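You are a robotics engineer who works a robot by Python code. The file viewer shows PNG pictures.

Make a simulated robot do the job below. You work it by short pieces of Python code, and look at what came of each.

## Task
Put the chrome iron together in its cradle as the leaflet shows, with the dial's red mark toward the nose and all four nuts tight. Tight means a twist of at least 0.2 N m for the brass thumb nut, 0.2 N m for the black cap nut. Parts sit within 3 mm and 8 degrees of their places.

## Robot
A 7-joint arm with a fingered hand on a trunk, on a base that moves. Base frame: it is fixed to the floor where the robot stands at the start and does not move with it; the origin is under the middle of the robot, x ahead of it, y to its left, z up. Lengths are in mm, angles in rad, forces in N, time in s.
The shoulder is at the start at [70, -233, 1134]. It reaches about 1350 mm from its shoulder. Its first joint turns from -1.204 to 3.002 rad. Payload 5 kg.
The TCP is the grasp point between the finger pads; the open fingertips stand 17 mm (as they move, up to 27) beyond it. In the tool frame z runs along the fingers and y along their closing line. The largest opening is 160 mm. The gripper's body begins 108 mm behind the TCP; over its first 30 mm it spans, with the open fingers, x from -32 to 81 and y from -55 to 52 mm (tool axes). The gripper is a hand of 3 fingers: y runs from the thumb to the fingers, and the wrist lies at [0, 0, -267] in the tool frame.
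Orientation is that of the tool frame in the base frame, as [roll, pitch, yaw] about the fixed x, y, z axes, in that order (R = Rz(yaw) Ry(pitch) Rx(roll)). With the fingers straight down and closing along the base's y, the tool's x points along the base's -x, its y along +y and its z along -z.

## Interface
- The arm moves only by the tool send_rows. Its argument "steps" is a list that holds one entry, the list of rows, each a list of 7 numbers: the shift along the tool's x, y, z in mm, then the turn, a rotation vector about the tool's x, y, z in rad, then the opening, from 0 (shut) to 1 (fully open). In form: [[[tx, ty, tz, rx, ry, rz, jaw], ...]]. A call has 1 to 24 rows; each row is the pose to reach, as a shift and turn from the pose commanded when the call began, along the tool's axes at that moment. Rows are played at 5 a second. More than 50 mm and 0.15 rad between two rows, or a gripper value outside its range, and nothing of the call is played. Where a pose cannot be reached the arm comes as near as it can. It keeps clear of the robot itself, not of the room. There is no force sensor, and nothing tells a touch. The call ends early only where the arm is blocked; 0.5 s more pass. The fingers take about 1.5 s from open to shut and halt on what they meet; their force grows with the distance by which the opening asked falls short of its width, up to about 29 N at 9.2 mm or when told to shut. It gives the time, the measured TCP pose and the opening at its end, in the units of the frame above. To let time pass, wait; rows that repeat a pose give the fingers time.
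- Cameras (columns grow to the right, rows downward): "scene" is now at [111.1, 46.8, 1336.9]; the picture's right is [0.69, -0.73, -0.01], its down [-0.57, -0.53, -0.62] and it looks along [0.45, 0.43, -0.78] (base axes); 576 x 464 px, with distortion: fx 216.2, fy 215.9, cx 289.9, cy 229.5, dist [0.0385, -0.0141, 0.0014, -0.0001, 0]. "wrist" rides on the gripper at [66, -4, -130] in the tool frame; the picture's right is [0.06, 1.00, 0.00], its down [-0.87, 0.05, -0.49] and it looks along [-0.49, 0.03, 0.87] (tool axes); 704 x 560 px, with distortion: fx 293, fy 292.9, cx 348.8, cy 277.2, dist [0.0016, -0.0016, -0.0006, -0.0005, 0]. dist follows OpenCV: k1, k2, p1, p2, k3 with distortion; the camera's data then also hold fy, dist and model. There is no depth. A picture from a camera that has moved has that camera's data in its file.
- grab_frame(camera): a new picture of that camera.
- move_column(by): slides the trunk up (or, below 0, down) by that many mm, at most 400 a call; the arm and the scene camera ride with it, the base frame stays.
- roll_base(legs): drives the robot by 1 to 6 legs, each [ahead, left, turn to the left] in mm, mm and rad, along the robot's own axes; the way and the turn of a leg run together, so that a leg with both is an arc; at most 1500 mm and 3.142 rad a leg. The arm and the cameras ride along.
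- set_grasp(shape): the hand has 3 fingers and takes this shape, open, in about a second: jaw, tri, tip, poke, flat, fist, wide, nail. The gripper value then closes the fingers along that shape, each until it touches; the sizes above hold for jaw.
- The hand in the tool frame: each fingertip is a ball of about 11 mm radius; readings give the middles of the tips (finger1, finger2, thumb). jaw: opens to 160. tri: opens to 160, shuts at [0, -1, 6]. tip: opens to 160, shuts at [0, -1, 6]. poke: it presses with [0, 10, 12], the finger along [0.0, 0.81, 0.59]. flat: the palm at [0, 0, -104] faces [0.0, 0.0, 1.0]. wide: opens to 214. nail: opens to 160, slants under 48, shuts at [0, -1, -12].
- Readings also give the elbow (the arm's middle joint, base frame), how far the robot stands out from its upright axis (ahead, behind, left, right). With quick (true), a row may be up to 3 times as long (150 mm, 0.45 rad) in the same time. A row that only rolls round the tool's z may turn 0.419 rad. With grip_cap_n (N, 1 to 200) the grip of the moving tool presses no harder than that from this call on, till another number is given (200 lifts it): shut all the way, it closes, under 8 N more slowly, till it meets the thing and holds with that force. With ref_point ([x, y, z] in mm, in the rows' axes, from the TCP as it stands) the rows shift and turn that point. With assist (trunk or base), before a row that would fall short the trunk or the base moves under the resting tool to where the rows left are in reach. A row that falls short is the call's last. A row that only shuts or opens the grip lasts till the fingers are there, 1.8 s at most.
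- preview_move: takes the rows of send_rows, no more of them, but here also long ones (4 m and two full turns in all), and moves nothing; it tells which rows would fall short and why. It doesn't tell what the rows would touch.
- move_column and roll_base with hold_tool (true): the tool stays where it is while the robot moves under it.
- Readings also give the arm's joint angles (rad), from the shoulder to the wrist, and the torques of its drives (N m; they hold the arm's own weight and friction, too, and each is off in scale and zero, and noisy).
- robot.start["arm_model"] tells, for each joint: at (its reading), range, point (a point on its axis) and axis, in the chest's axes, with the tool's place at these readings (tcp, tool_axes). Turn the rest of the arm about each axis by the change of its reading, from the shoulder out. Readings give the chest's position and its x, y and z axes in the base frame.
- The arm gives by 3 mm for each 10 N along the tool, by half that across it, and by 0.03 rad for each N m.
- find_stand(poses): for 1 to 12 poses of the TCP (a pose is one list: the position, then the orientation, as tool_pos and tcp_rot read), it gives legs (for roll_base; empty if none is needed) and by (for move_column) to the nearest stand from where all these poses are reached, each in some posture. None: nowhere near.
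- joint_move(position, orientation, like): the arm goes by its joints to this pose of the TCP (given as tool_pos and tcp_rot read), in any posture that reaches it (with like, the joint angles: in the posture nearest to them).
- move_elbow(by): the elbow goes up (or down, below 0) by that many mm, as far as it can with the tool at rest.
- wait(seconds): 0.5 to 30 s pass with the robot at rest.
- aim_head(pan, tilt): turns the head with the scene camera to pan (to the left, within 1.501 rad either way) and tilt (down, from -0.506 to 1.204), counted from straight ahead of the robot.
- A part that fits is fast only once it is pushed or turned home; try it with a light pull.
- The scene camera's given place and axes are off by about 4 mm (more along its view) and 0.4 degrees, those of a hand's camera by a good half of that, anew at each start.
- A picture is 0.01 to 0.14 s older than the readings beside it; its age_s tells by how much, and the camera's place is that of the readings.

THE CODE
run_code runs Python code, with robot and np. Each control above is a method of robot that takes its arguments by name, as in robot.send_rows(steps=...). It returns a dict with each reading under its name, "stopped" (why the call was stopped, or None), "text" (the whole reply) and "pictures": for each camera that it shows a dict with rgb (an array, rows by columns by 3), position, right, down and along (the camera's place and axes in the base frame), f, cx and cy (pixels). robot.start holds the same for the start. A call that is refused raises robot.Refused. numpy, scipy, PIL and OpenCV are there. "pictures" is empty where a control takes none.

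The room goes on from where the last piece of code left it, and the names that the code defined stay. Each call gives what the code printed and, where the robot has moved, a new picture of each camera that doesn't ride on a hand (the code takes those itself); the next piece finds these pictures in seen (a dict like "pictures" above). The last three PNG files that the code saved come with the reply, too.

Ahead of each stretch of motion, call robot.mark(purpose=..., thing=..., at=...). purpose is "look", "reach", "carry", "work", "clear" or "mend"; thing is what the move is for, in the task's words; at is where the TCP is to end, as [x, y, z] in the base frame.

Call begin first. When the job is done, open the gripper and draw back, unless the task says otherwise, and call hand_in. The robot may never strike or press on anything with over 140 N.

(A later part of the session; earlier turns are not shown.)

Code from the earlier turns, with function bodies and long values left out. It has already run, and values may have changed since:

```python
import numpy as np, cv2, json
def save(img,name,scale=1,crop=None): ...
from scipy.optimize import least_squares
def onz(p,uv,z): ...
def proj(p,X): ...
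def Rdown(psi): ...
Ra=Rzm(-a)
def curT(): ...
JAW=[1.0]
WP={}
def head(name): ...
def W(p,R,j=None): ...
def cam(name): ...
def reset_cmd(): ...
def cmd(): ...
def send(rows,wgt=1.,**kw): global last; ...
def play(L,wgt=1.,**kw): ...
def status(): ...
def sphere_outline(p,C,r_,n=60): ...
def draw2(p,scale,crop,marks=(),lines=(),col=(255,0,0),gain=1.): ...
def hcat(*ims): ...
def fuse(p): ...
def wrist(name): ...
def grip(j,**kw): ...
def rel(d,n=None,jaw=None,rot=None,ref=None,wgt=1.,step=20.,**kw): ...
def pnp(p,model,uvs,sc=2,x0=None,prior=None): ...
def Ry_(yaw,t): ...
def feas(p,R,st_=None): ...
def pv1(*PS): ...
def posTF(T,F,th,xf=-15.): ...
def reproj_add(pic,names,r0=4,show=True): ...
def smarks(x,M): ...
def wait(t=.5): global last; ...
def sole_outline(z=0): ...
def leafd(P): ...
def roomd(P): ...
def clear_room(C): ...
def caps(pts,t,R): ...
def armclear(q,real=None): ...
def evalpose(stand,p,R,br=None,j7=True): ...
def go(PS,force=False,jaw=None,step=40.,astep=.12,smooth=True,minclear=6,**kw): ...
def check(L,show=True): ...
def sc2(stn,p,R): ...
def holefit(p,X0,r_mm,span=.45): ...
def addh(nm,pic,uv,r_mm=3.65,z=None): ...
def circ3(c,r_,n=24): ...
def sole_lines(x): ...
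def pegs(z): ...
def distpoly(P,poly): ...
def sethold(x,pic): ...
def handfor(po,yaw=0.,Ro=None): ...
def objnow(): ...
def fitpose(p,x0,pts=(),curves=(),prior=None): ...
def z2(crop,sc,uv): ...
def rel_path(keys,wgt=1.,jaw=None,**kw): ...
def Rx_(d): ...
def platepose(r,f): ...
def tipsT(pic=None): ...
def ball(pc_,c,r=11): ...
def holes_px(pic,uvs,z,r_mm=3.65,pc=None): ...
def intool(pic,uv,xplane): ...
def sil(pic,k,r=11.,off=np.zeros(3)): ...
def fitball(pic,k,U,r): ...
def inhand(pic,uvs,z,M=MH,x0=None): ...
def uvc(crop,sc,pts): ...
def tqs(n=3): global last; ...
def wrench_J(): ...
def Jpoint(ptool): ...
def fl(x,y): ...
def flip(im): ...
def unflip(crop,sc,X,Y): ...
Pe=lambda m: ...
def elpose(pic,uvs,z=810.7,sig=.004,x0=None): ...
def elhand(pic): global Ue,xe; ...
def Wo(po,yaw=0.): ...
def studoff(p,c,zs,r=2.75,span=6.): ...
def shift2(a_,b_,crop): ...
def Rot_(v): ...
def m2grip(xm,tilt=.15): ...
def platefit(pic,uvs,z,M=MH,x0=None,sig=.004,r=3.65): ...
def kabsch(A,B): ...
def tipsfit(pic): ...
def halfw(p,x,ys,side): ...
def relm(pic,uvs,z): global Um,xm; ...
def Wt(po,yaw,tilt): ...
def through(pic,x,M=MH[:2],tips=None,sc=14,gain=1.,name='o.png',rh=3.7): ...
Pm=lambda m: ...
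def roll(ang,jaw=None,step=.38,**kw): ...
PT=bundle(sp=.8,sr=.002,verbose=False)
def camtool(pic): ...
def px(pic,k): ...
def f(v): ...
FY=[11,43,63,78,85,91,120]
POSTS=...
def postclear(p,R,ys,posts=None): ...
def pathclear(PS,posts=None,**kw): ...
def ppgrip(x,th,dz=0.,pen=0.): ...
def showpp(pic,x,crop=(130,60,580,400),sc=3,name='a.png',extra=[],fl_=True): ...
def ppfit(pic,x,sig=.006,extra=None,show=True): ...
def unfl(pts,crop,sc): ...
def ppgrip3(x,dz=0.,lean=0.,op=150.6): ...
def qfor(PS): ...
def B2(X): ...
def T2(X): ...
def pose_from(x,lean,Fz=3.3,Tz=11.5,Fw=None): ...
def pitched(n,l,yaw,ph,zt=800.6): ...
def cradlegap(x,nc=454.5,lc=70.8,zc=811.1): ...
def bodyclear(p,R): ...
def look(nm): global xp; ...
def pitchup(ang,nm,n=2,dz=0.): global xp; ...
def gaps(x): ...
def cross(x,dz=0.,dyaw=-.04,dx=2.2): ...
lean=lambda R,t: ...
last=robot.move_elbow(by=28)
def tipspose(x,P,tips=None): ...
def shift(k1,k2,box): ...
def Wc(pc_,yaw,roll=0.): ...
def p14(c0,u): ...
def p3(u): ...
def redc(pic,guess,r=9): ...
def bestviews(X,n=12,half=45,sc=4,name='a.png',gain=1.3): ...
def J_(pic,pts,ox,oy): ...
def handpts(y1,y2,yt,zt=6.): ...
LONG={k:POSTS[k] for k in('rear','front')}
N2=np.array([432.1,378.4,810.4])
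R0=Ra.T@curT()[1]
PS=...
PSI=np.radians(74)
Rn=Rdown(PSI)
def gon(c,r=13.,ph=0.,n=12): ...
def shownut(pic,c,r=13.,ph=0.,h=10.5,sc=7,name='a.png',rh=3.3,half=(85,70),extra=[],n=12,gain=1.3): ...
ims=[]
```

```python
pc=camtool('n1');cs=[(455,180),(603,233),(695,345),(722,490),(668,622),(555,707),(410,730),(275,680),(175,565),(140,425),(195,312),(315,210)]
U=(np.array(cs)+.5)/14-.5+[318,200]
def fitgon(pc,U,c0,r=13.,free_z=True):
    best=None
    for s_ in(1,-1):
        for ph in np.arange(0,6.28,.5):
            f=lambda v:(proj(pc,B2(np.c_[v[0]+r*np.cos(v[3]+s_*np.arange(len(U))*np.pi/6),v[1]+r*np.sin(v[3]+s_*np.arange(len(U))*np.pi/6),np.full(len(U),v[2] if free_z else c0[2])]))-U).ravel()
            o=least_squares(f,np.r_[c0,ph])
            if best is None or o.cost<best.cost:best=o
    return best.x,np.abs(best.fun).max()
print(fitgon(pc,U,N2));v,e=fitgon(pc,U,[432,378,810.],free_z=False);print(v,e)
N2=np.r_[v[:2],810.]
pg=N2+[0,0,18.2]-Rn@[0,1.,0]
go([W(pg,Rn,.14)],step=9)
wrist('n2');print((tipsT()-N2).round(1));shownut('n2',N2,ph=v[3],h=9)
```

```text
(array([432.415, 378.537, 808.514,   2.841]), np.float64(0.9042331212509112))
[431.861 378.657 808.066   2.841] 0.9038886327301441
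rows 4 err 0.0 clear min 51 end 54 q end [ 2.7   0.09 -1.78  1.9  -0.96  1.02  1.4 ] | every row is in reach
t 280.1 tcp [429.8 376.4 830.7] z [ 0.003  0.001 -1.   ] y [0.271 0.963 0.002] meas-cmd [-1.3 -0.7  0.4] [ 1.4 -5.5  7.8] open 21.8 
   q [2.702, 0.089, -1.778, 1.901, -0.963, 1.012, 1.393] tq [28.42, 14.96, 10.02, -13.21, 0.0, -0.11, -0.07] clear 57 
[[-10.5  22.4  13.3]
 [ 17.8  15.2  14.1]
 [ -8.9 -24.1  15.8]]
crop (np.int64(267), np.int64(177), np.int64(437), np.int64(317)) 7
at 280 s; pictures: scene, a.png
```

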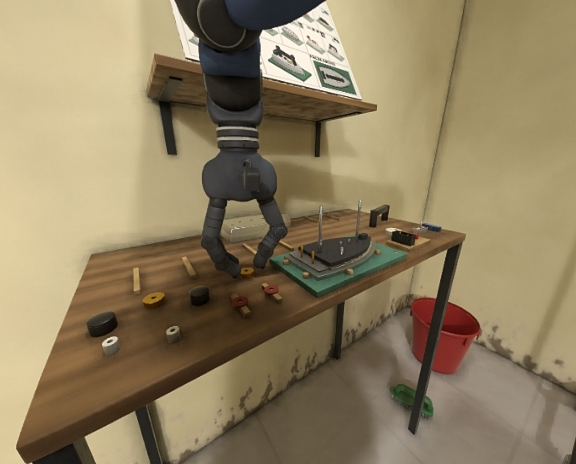

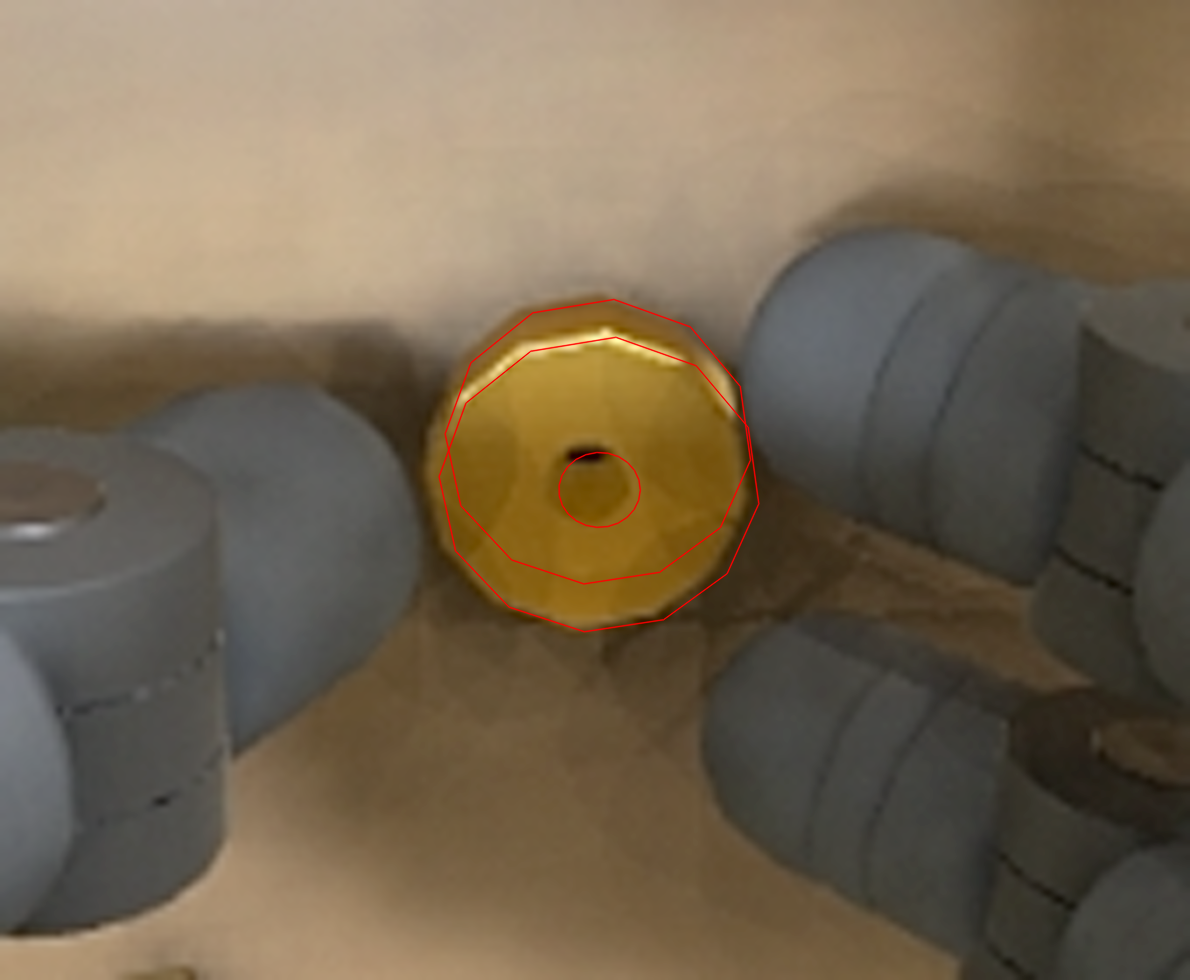

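```python
pc=camtool('n2');cs=[(608,328),(690,357),(738,415),(750,497),(722,567),(660,614),(575,627),(500,603),(445,545),(425,468),(455,395),(522,342)]
U=(np.array(cs)+.5)/7-.5+[267,177];print(fitgon(pc,U,N2));v,e=fitgon(pc,U,[432,378,809.6],free_z=False);N2=np.r_[v[:2],809.6];print(N2)
R_=Ra.T@curT()[1];d=N2+[0,0,16.2]-R_@[0,1.,0]-T2(curT()[0]);print(d)
rel_path([(d*[1,1,.7],None,None,.11),(d,None,None,.08)])
grip(0,grip_cap_n=6);wait(.5)
wrist('n3');print((tipsT()-N2).round(1));shownut('n3',N2,ph=v[3],h=9)
```

```text
(array([430.284, 378.289, 811.948,   2.844]), np.float64(0.49550432408025813))
[431.278 378.101 809.6  ]
[ 1.243  0.747 -4.902]
t 281.0 tcp [432.7 376.7 826.3] z [ 0.     0.001 -1.   ] y [0.278 0.961 0.001] meas-cmd [ 0.3 -1.1  0.8] [ 0.8 -2.2  0.8] open 14.7 
   q [2.695, 0.084, -1.775, 1.904, -0.963, 1.004, 1.403] tq [27.2, 14.05, 9.65, -13.62, -0.03, 0.01, -0.06] clear 55 
opening 2.7 tips [[14.4, 8.0, 5.8], [-15.0, 9.6, 5.9], [-0.1, -13.9, 3.9]]
282.8 opening 2.9 tips [[14.7, 7.5, 4.7], [-14.8, 10.1, 5.3], [-0.1, -13.9, 3.9]] tq [28.3, 14.23, 10.22, -12.65, 0.08, -0.25, -0.15] [432.5 376.5 826.2]
[[-10.8   9.7  11.9]
 [ 18.2   4.   11.3]
 [ -2.5 -15.   12.7]]
crop (np.int64(265), np.int64(174), np.int64(435), np.int64(314)) 7
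at 283 s; pictures: scene, a.png
```

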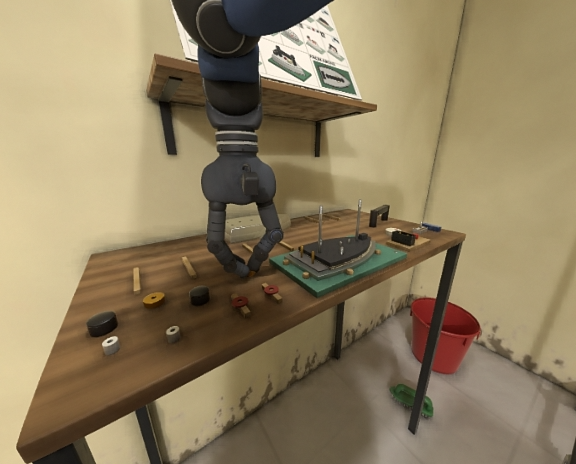

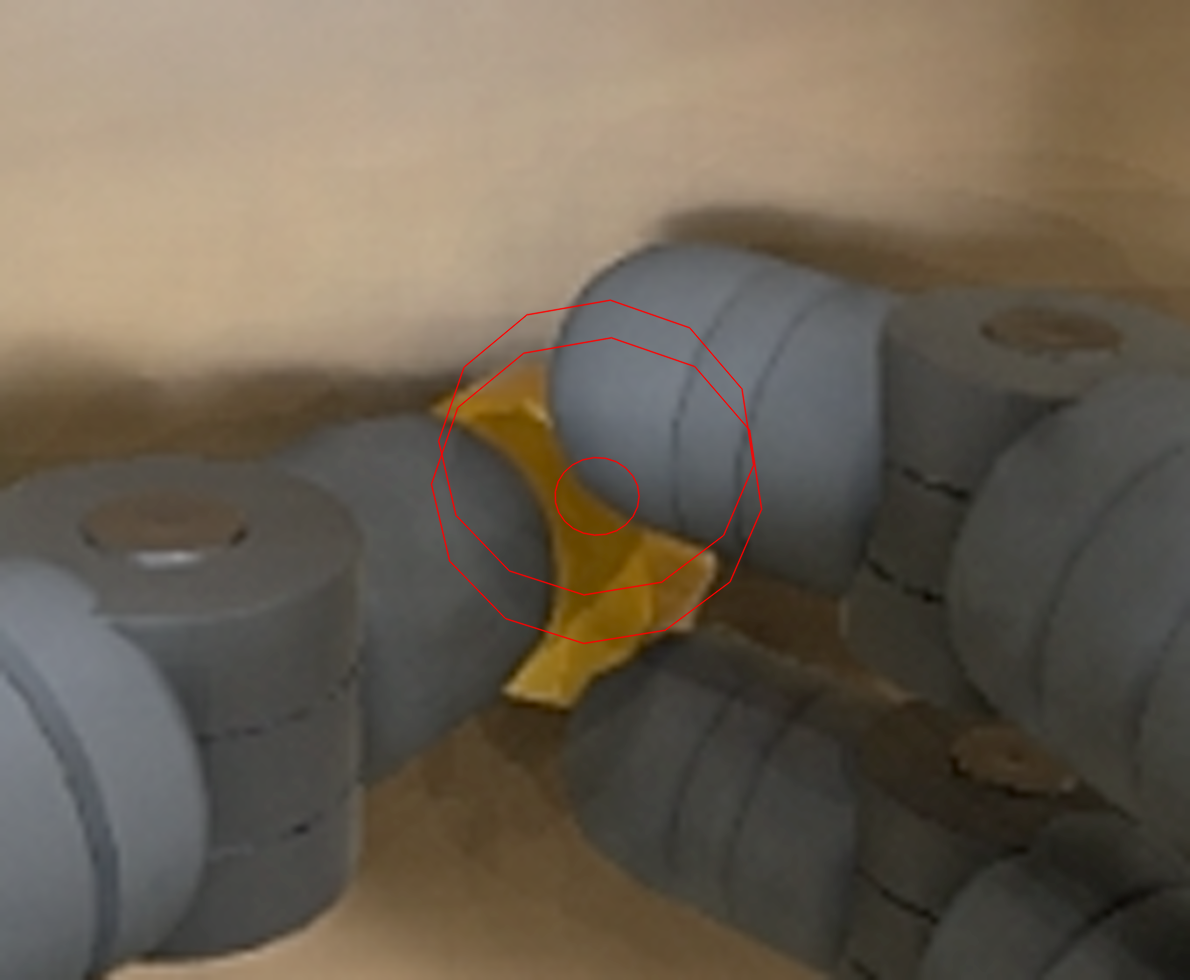

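```python
save(draw2(WP['n3'],16,(312,212,382,284),gain=1.5),'a.png');save(head('h')['rgb'],'b.png',16,(215,240,285,290))
def tool2px(pic,X): p=WP[pic];return proj(camtool(pic),p['tp']+np.array(X,float)@p['tR'].T)
for z in(14,16,18):print(z,((tool2px('n3',[0,-1,z])-[312,212]+.5)*16).round(),((tool2px('n3',[[13,-1,z],[-13,-1,z],[0,12,z],[0,-14,z]])-[312,212]+.5)*16).round().tolist())
```

```text
14 [546. 597.] [[570.0, 233.0], [524.0, 934.0], [927.0, 621.0], [164.0, 574.0]]
16 [547. 574.] [[571.0, 212.0], [525.0, 907.0], [923.0, 596.0], [168.0, 550.0]]
18 [547. 550.] [[571.0, 192.0], [525.0, 881.0], [920.0, 573.0], [173.0, 527.0]]
at 283 s; pictures: a.png, b.png
```

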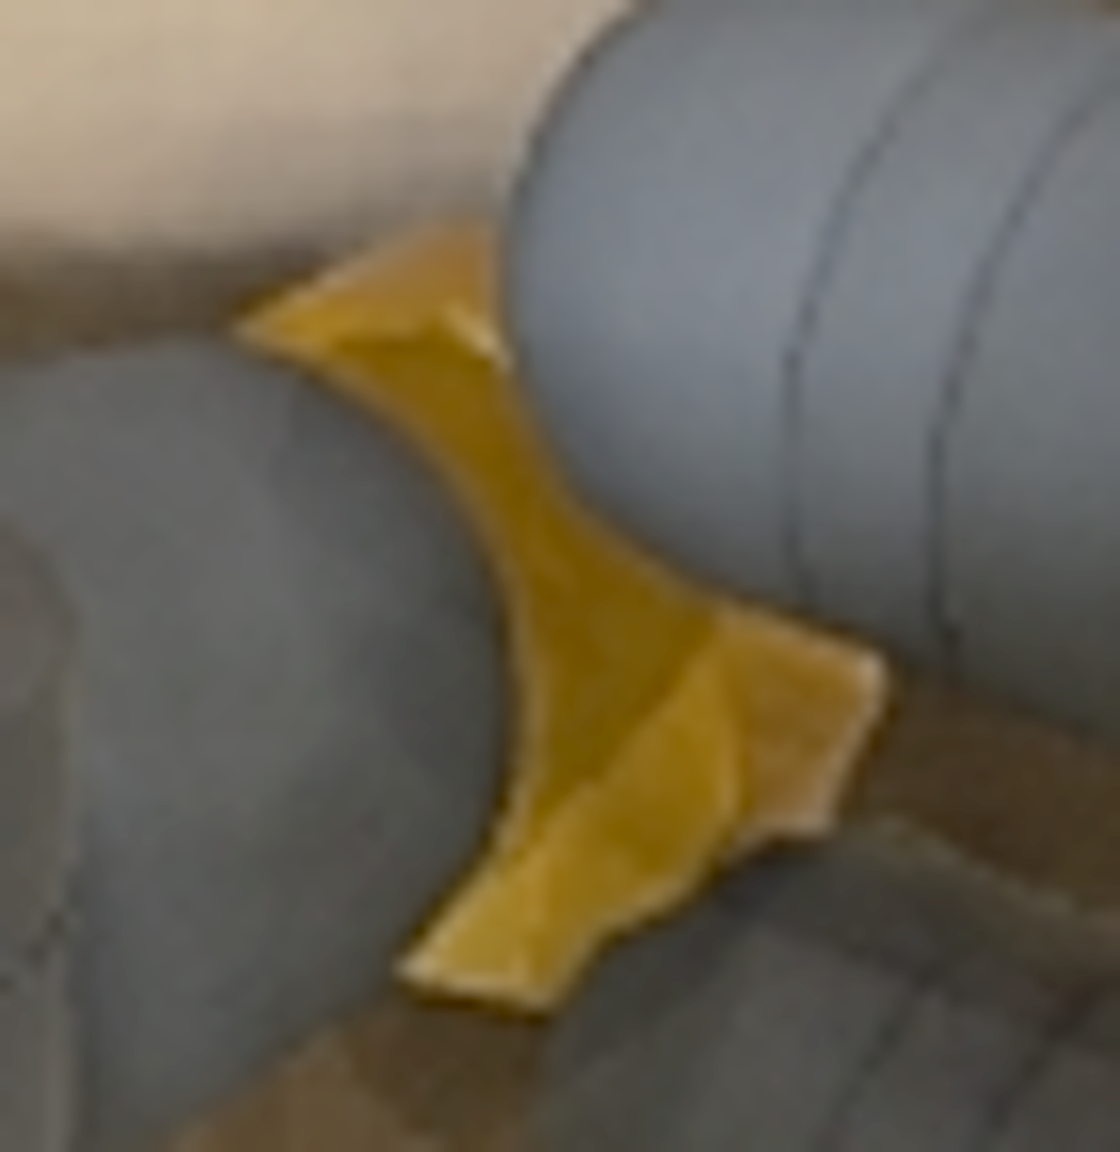

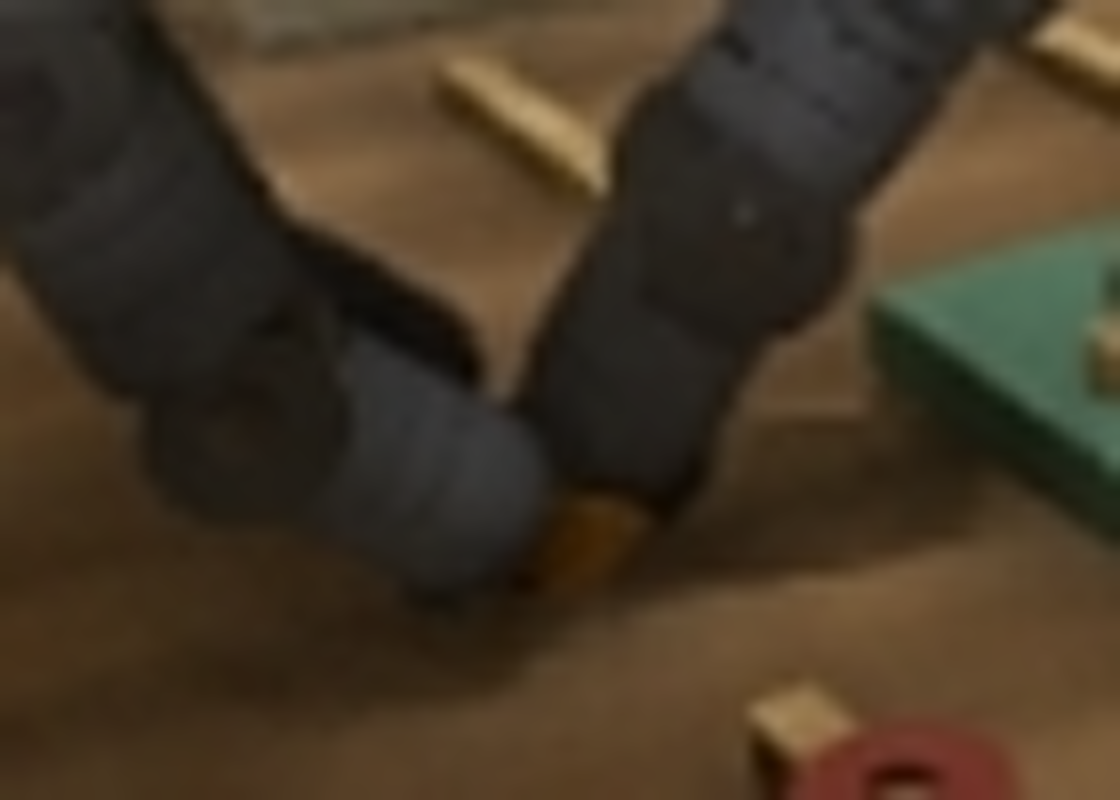

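```python
robot.mark(purpose='carry',thing='first brass thumb nut',at=B2([411.6,221.6,872]).tolist())
rel_path([([0,0,z],) for z in(4,12,24,36)],grip_cap_n=6)
wrist('n4');print(last['fingertips']);save(np.hstack([draw2(WP[k],11,(312,212,382,284),gain=1.5) for k in('n3','n4')]),'a.png')
h=head('h');u=np.round(proj(h,curT()[0])).astype(int);save(h['rgb'],'b.png',16,(u[0]-35,u[1]-25,u[0]+35,u[1]+25))
```

```text
t 284.0 tcp [432.2 379.  861.1] z [ 0.003  0.002 -1.   ] y [0.278 0.961 0.003] meas-cmd [-0.1  1.2 -0.5] [ 2.  -4.3  0.8] open 0.0 
   q [2.738, 0.086, -1.782, 1.852, -0.997, 1.07, 1.346] tq [26.58, 15.34, 10.16, -15.22, -0.05, -0.1, -0.05] clear 50 
[[14.9, 5.6, 5.2], [-15.4, 8.3, 4.7], [0.0, -9.6, 3.2]]
at 284 s; pictures: scene, a.png, b.png
```

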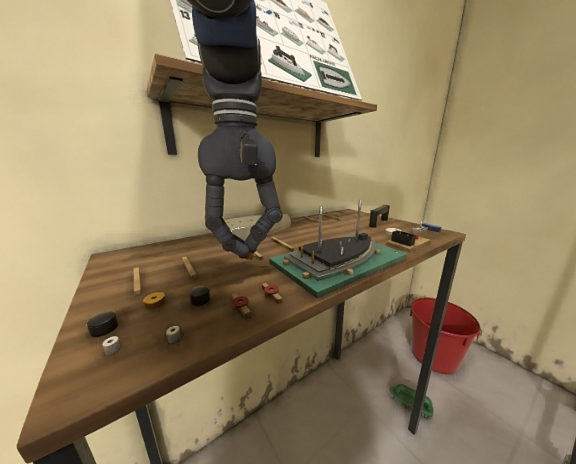

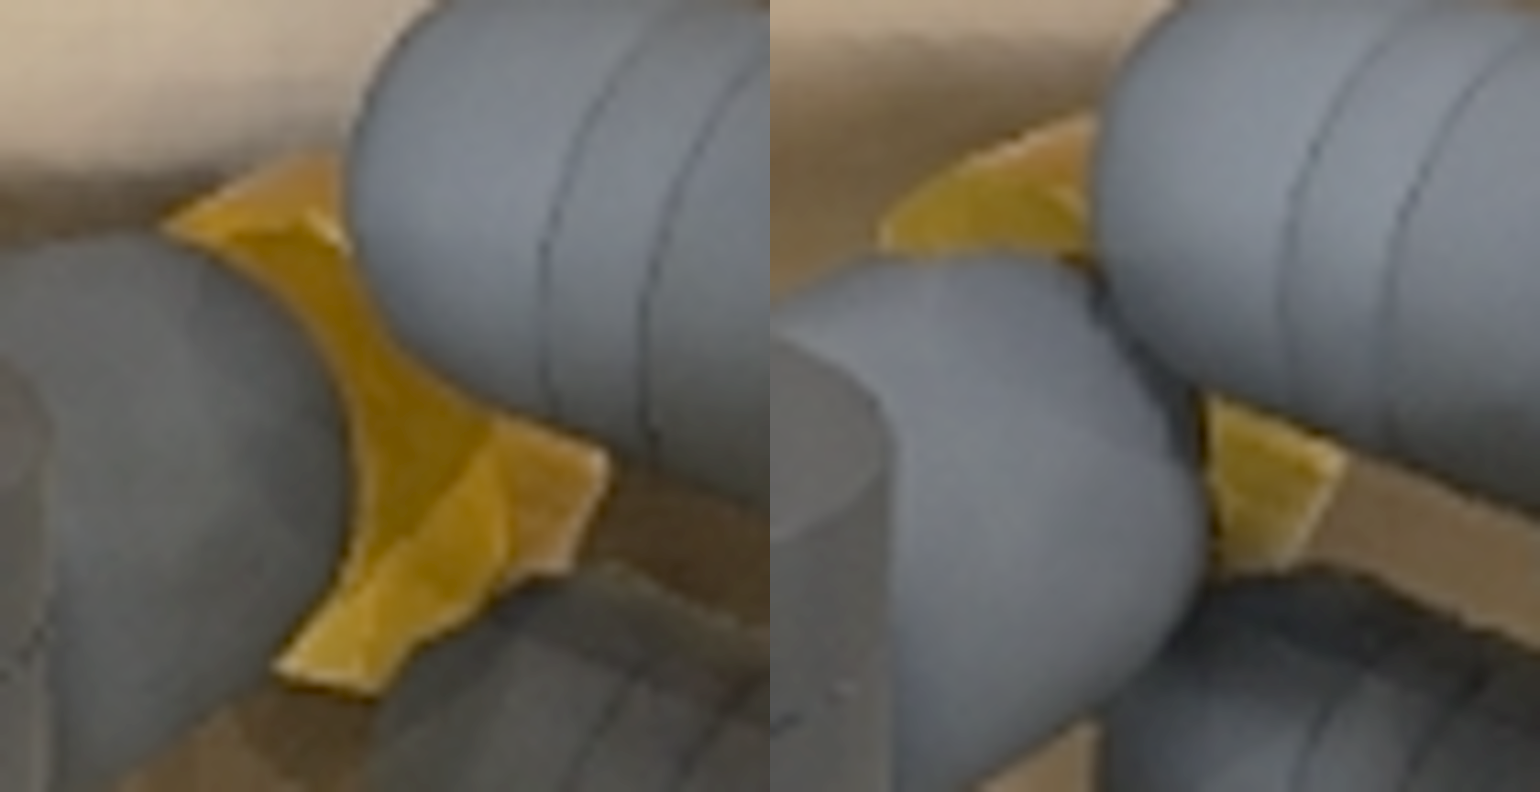

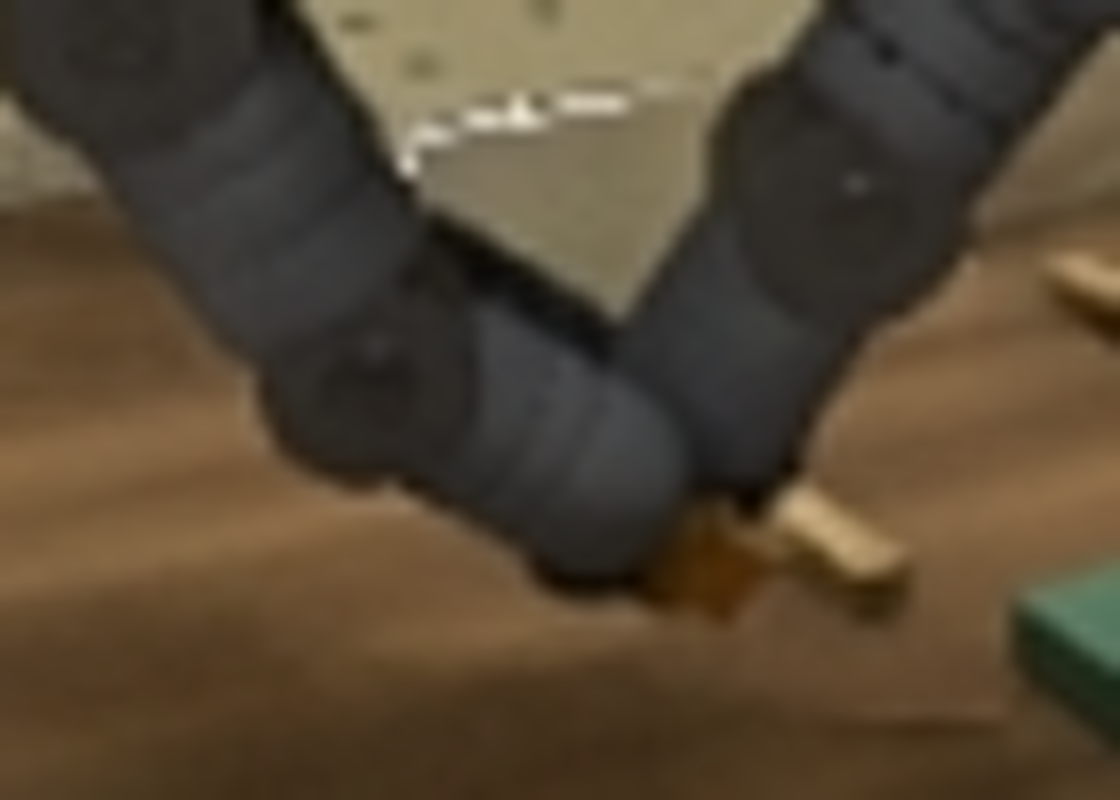

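```python
robot.mark(purpose='mend',thing='first brass thumb nut',at=B2([432,378,832]).tolist())
rel_path([([0,0,-z],) for z in(8,20,28,30)],grip_cap_n=6)
wrist('n5');h=head('h');u=np.round(proj(h,curT()[0])).astype(int);save(h['rgb'],'b.png',12,(u[0]-35,u[1]-25,u[0]+35,u[1]+25))
rel_path([([0,0,0],None,None,.08),([0,0,0],None,None,.16),([0,0,3],None,None,.22),([0,0,10],None,None,.25)],grip_cap_n=200)
wrist('n6');print(last['fingertips']);shownut('n6',N2,ph=v[3],h=9)
```

```text
t 285.1 tcp [431.5 378.3 830.6] z [ 0.     0.001 -1.   ] y [0.278 0.961 0.001] meas-cmd [-0.8  0.5 -0.9] [ 0.9 -1.7  0.6] open 0.0 
   q [2.704, 0.086, -1.775, 1.897, -0.969, 1.016, 1.393] tq [27.01, 16.72, 10.24, -14.47, 0.05, -0.14, -0.06] clear 55 
t 287.3 tcp [431.6 379.1 840.8] z [ 0.002  0.    -1.   ] y [0.278 0.961 0.001] meas-cmd [-0.6  1.2 -0.6] [ 0.3 -3.2  0.4] open 41.0 
   q [2.714, 0.084, -1.777, 1.881, -0.977, 1.033, 1.379] tq [27.49, 14.97, 9.55, -14.16, -0.07, -0.08, -0.04] clear 52 
[[15.5, 30.0, 5.0], [-14.3, 29.6, 6.3], [-0.3, -31.2, 3.8]]
crop (np.int64(261), np.int64(167), np.int64(431), np.int64(307)) 7
at 287 s; pictures: scene, b.png, a.png
```

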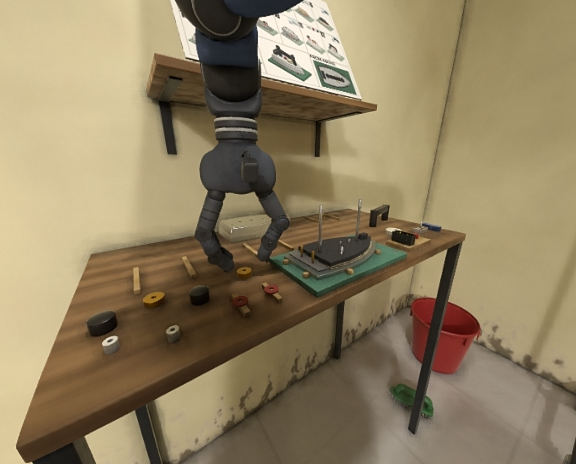

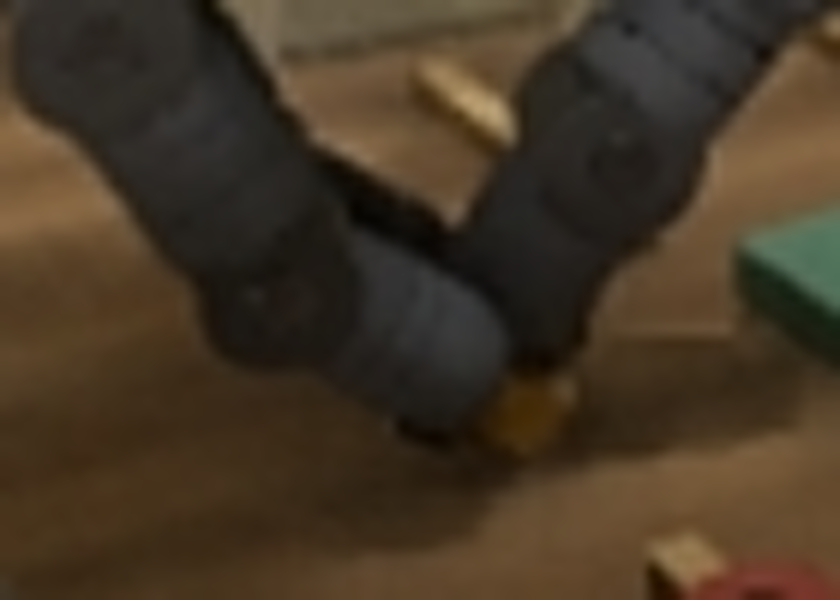

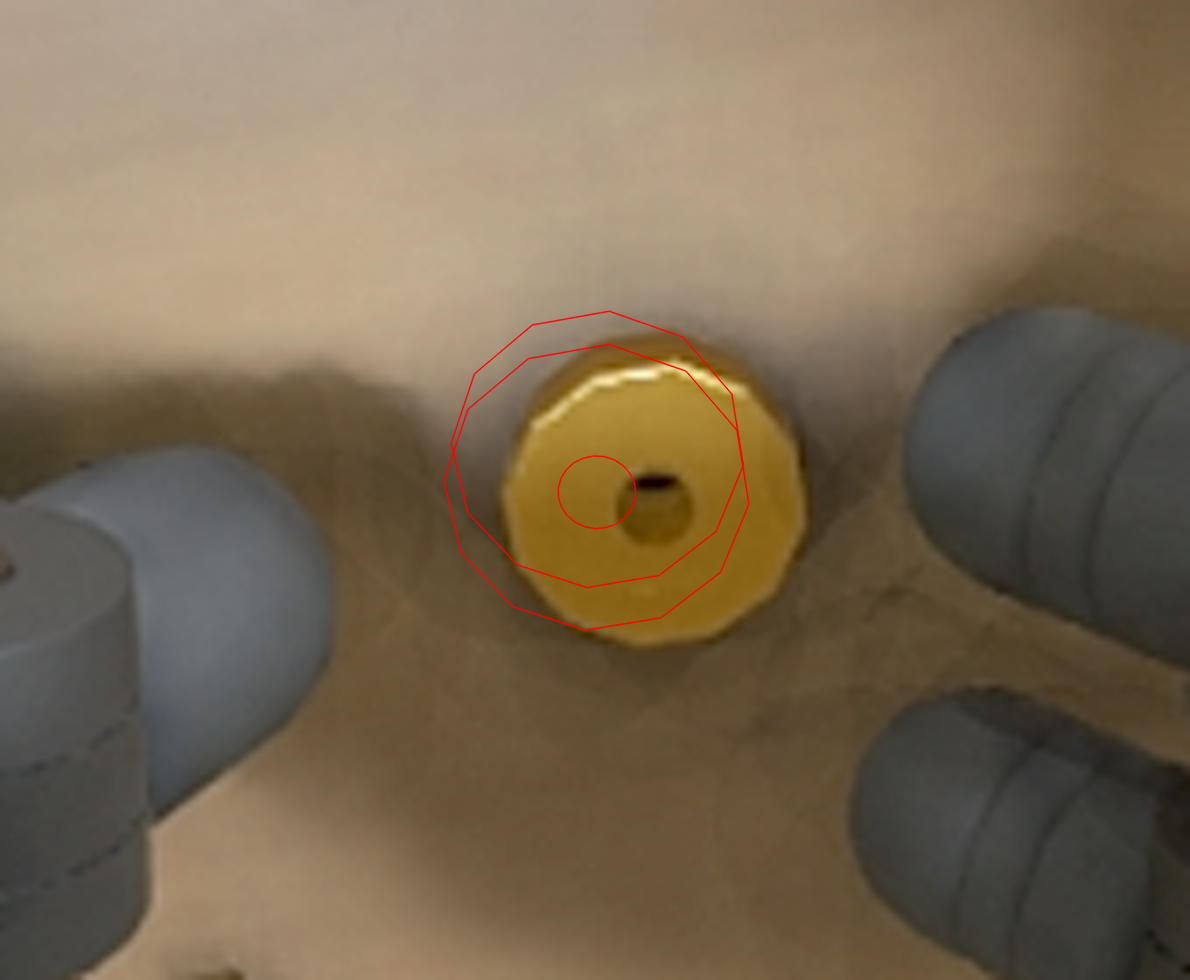

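```python
pc=camtool('n6');N2=T2(onz(pc,(np.array([655,504])+.5)/7-.5+[261,167],809.6));print(N2)
PSI=np.radians(52);Rn=Rdown(PSI)
robot.mark(purpose='reach',thing='first brass thumb nut',at=B2(N2+[0,0,-8]).tolist())
print(postclear(N2+[0,0,32],Rn,(91,91,92)))
go([W(N2+[0,0,32],Rn,.25)])
last=robot.set_grasp(shape='nail');JAW[0]=1.;status()
go([W(N2+[0,0,26],Rn,.5),W(N2+[0,0,18],Rn,.25)],step=8);wait(.5)
wrist('n7');print(last['fingertips']);save(draw2(camtool('n7'),2,(0,100,704,420),lines=[B2(gon(N2,13,0,36))],gain=1.4),'a.png')
h=head('h');u=np.round(proj(h,curT()[0])).astype(int);save(h['rgb'],'b.png',10,(u[0]-55,u[1]-55,u[0]+55,u[1]+25))
```

```text
[433.404 382.745 809.6  ]
{'rear': (43.6, 36), 'front': (149.6, 36), 'sfar': (80.4, 36), 'snear': (76.1, 36), 'tfar': (24.5, 38), 'tnear': (18.0, 36), 'hpost1': (380.0, 36), 'hpost2': (478.8, 36)}
rows 5 err 0.0 clear min 49 end 49 q end [ 2.67  0.08 -1.73  1.87 -1.06  1.02  1.73] | every row is in reach
t 288.6 tcp [434.8 381.4 842.3] z [-0.001  0.002 -1.   ] y [0.618 0.787 0.001] meas-cmd [ 0.7 -0.2  0.1] [ 1.9 -2.  -1.9] open 41.3 
   q [2.676, 0.082, -1.728, 1.868, -1.058, 1.021, 1.731] tq [28.91, 14.74, 10.73, -14.38, -0.18, -0.05, -0.13] clear 48 
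t 289.5 tcp [434.8 381.3 842.1] z [-0.004 -0.    -1.   ] y [ 0.614  0.79  -0.003] meas-cmd [ 0.6 -0.3 -0.1] [-0.   0.8  3.1] open 159.3 
   q [2.676, 0.082, -1.728, 1.868, -1.058, 1.021, 1.728] tq [28.49, 14.84, 10.68, -13.13, 0.03, -0.16, -0.15] clear 48 
rows 6 err 0.0 clear min 48 end 54 q end [ 2.66  0.09 -1.72  1.89 -1.05  0.99  1.76] | every row is in reach
t 291.6 tcp [431.3 383.4 827.7] z [-0.004  0.004 -1.   ] y [0.621 0.784 0.001] meas-cmd [-1.4  0.4 -0. ] [ 3.5  4.1 -3.3] open 69.3 
   q [2.653, 0.084, -1.716, 1.89, -1.054, 0.993, 1.761] tq [29.85, 15.27, 11.67, -13.66, 0.13, -0.17, -0.03] clear 55 
292.3 opening 43.5 tips [[14.9, 27.0, -12.3], [-14.7, 27.3, -13.5], [-0.4, -33.1, -8.4]] tq [28.76, 15.03, 11.82, -12.85, 0.04, -0.09, -0.03] [431.3 383.4 827.7]
[[14.9, 27.0, -12.3], [-14.7, 27.3, -13.5], [-0.4, -33.1, -8.4]]
at 292 s; pictures: scene, a.png, b.png
```

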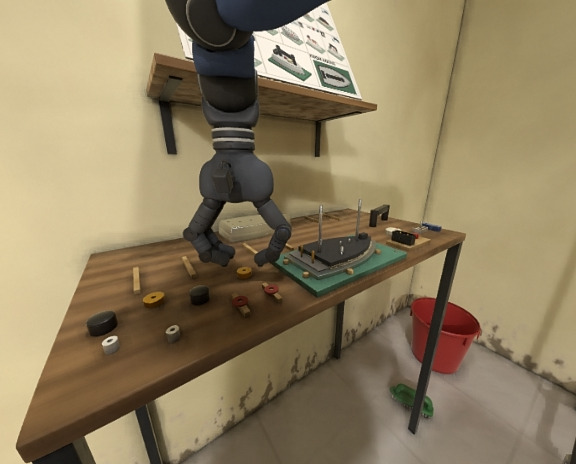

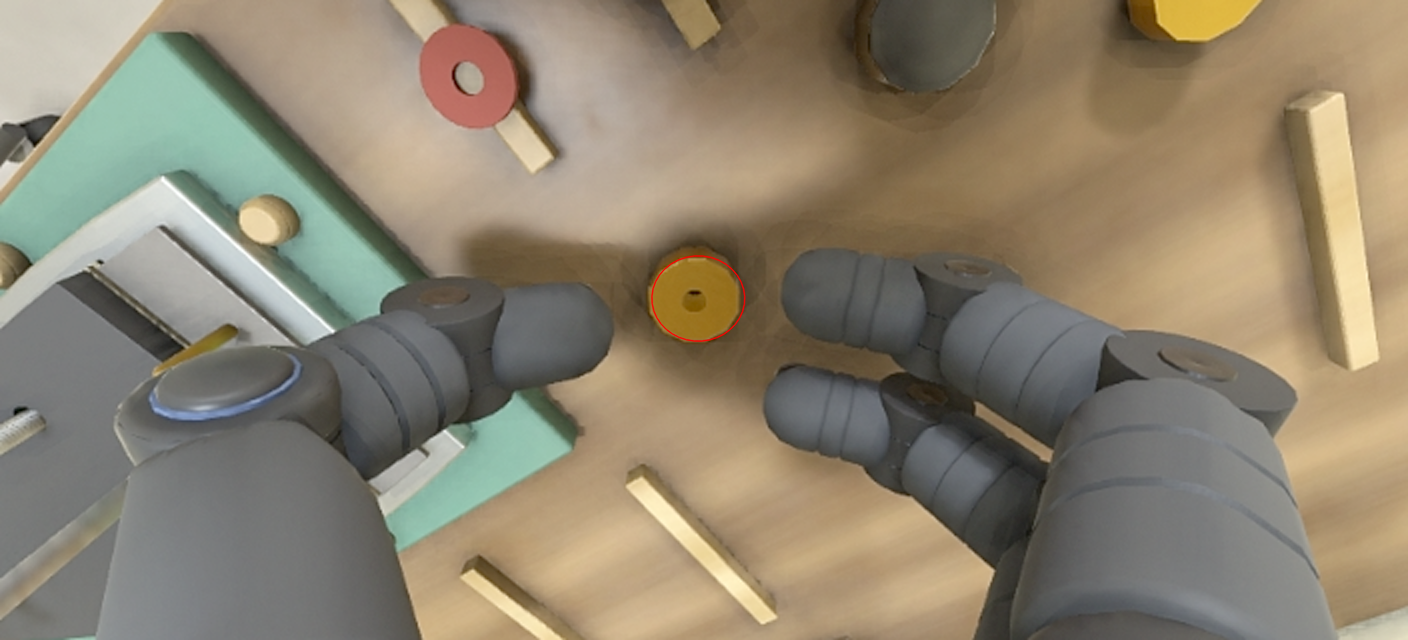

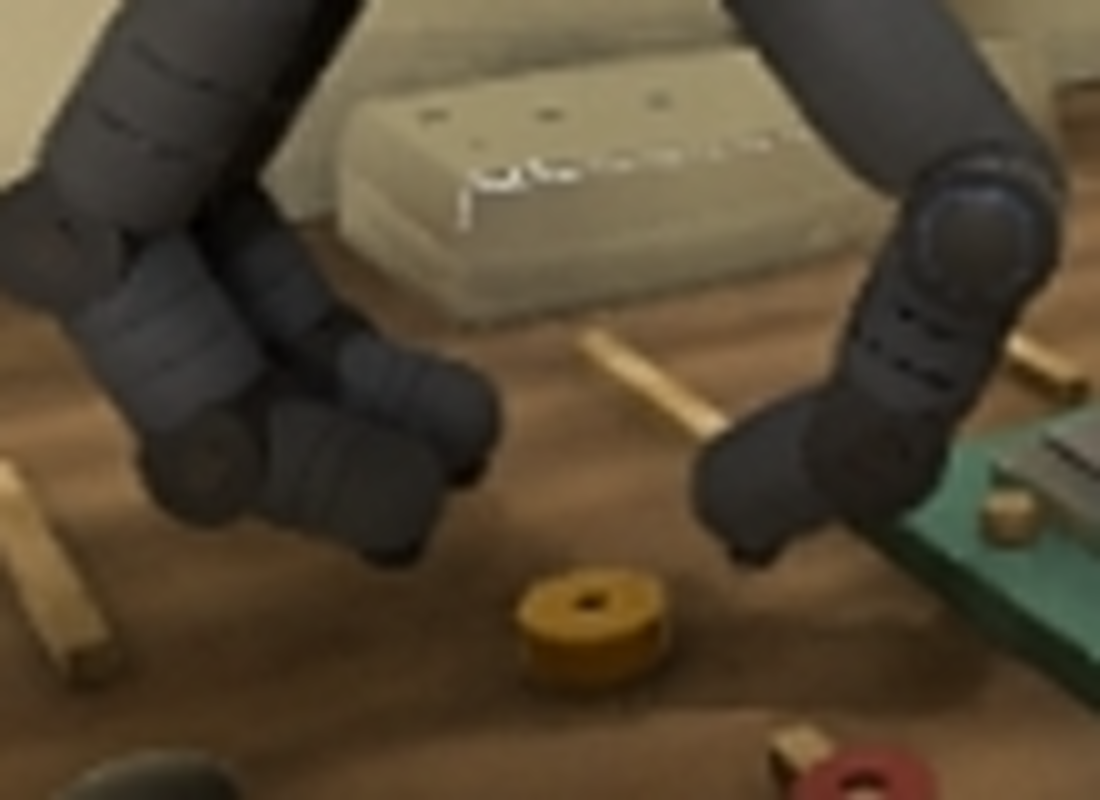

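```python
pc=camtool('n7');X,r_,e=holefit(pc,T2(onz(pc,(np.array([695,299])+.5)/2-.5+[0,100],809.6)),3.3);print(X,r_,e)
N2=T2(onz(pc,(np.array([695,299.5])+.5)/2-.5+[0,100],809.6));print(N2)
pg=N2+[0,0,-3.5]-Rn@[0,1.,0]
go([W(pg+[0,0,10],Rn,.22),W(pg,Rn,.21)],step=8)
wrist('n8');print(last['fingertips']);shownut('n8',N2,h=9,n=36,half=(100,70),sc=6)
print([intool('n7',np.array(u)+[0,200],x).round(1).tolist() for u,x in(((966,267),27),((1198,361),28.5),((442,295),13.5),((226,387),17))])
```

```text
[433.089 381.607 809.6  ] 3.3607953844626643 0.0850649162129817
[432.91  382.129 809.6  ]
rows 4 err 0.0 clear min 56 end 64 q end [ 2.63  0.08 -1.72  1.92 -1.04  0.95  1.78] | every row is in reach
t 293.6 tcp [434.  380.8 804.6] z [ 0.006 -0.001 -1.   ] y [0.614 0.79  0.003] meas-cmd [ 0.3 -0.2 -1.4] [ 2.4 -1.6 -0.4] open 33.3 
   q [2.63, 0.084, -1.721, 1.925, -1.026, 0.946, 1.789] tq [29.6, 14.07, 11.59, -12.39, -0.1, -0.24, -0.01] clear 63 
[[15.3, 26.8, -12.3], [-15.7, 26.8, -12.5], [-0.1, -29.6, -13.1]]
crop (np.int64(248), np.int64(192), np.int64(448), np.int64(332)) 6
[[27.0, 51.8, -23.4], [28.5, 69.7, -60.6], [13.5, -52.6, -22.1], [17.0, -66.2, -63.5]]
at 294 s; pictures: scene, a.png
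```

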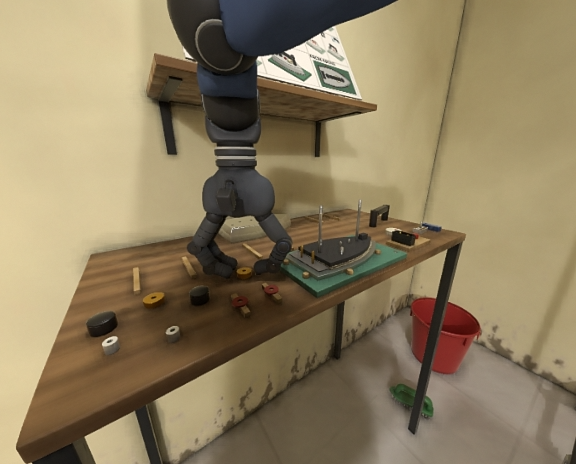

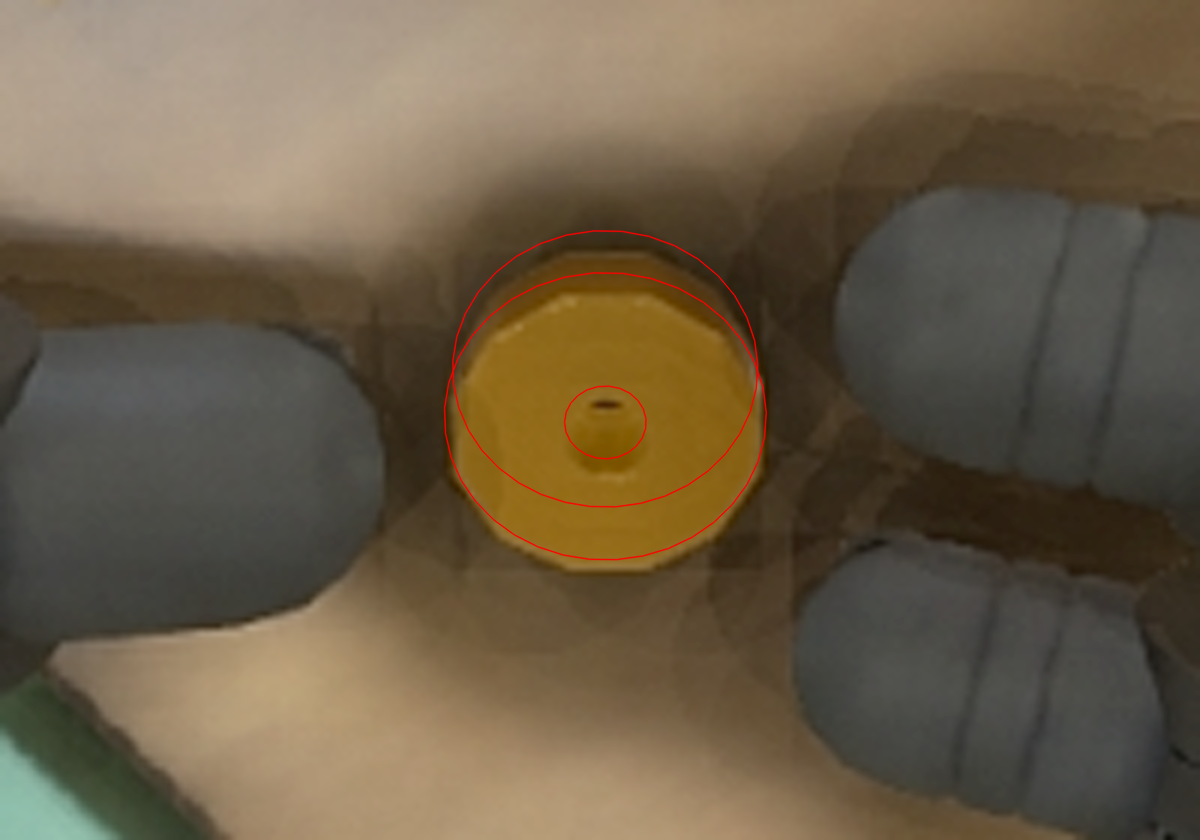

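```python
rel_path([([0,0,-2.5],),([0,0,-4.5],)],wgt=.2);wrist('n9')
grip(0,grip_cap_n=5);wait(.5)
wrist('n10');print(last['fingertips'])
save(np.vstack([draw2(WP[k],7,(268,212,428,312),gain=1.4) for k in('n9','n10')]),'a.png')
h=head('h');u=np.round(proj(h,curT()[0])).astype(int);save(h['rgb'],'b.png',12,(u[0]-40,u[1]-30,u[0]+40,u[1]+15))
```

```text
t 294.5 tcp [433.5 380.9 800.8] z [ 0.006 -0.001 -1.   ] y [0.614 0.79  0.003] meas-cmd [-0.1 -0.  -0.6] [ 2.3 -1.8 -0.3] open 33.3 
   q [2.625, 0.084, -1.719, 1.93, -1.025, 0.937, 1.794] tq [30.17, 14.39, 11.17, -12.31, -0.13, -0.04, -0.13] clear 66 
opening 15.2 tips [[15.6, 17.4, -11.7], [-15.4, 14.9, -11.9], [-0.6, -22.3, -14.2]]
296.3 opening 14.4 tips [[14.3, 17.4, -11.2], [-15.4, 14.9, -11.9], [0.3, -21.0, -13.7]] tq [29.87, 14.46, 11.01, -13.55, -0.08, -0.17, -0.2] [433.9 380.6 800.9]
[[14.3, 17.4, -11.2], [-15.4, 14.9, -11.9], [0.3, -21.0, -13.7]]
at 296 s; pictures: scene, a.png, b.png
```

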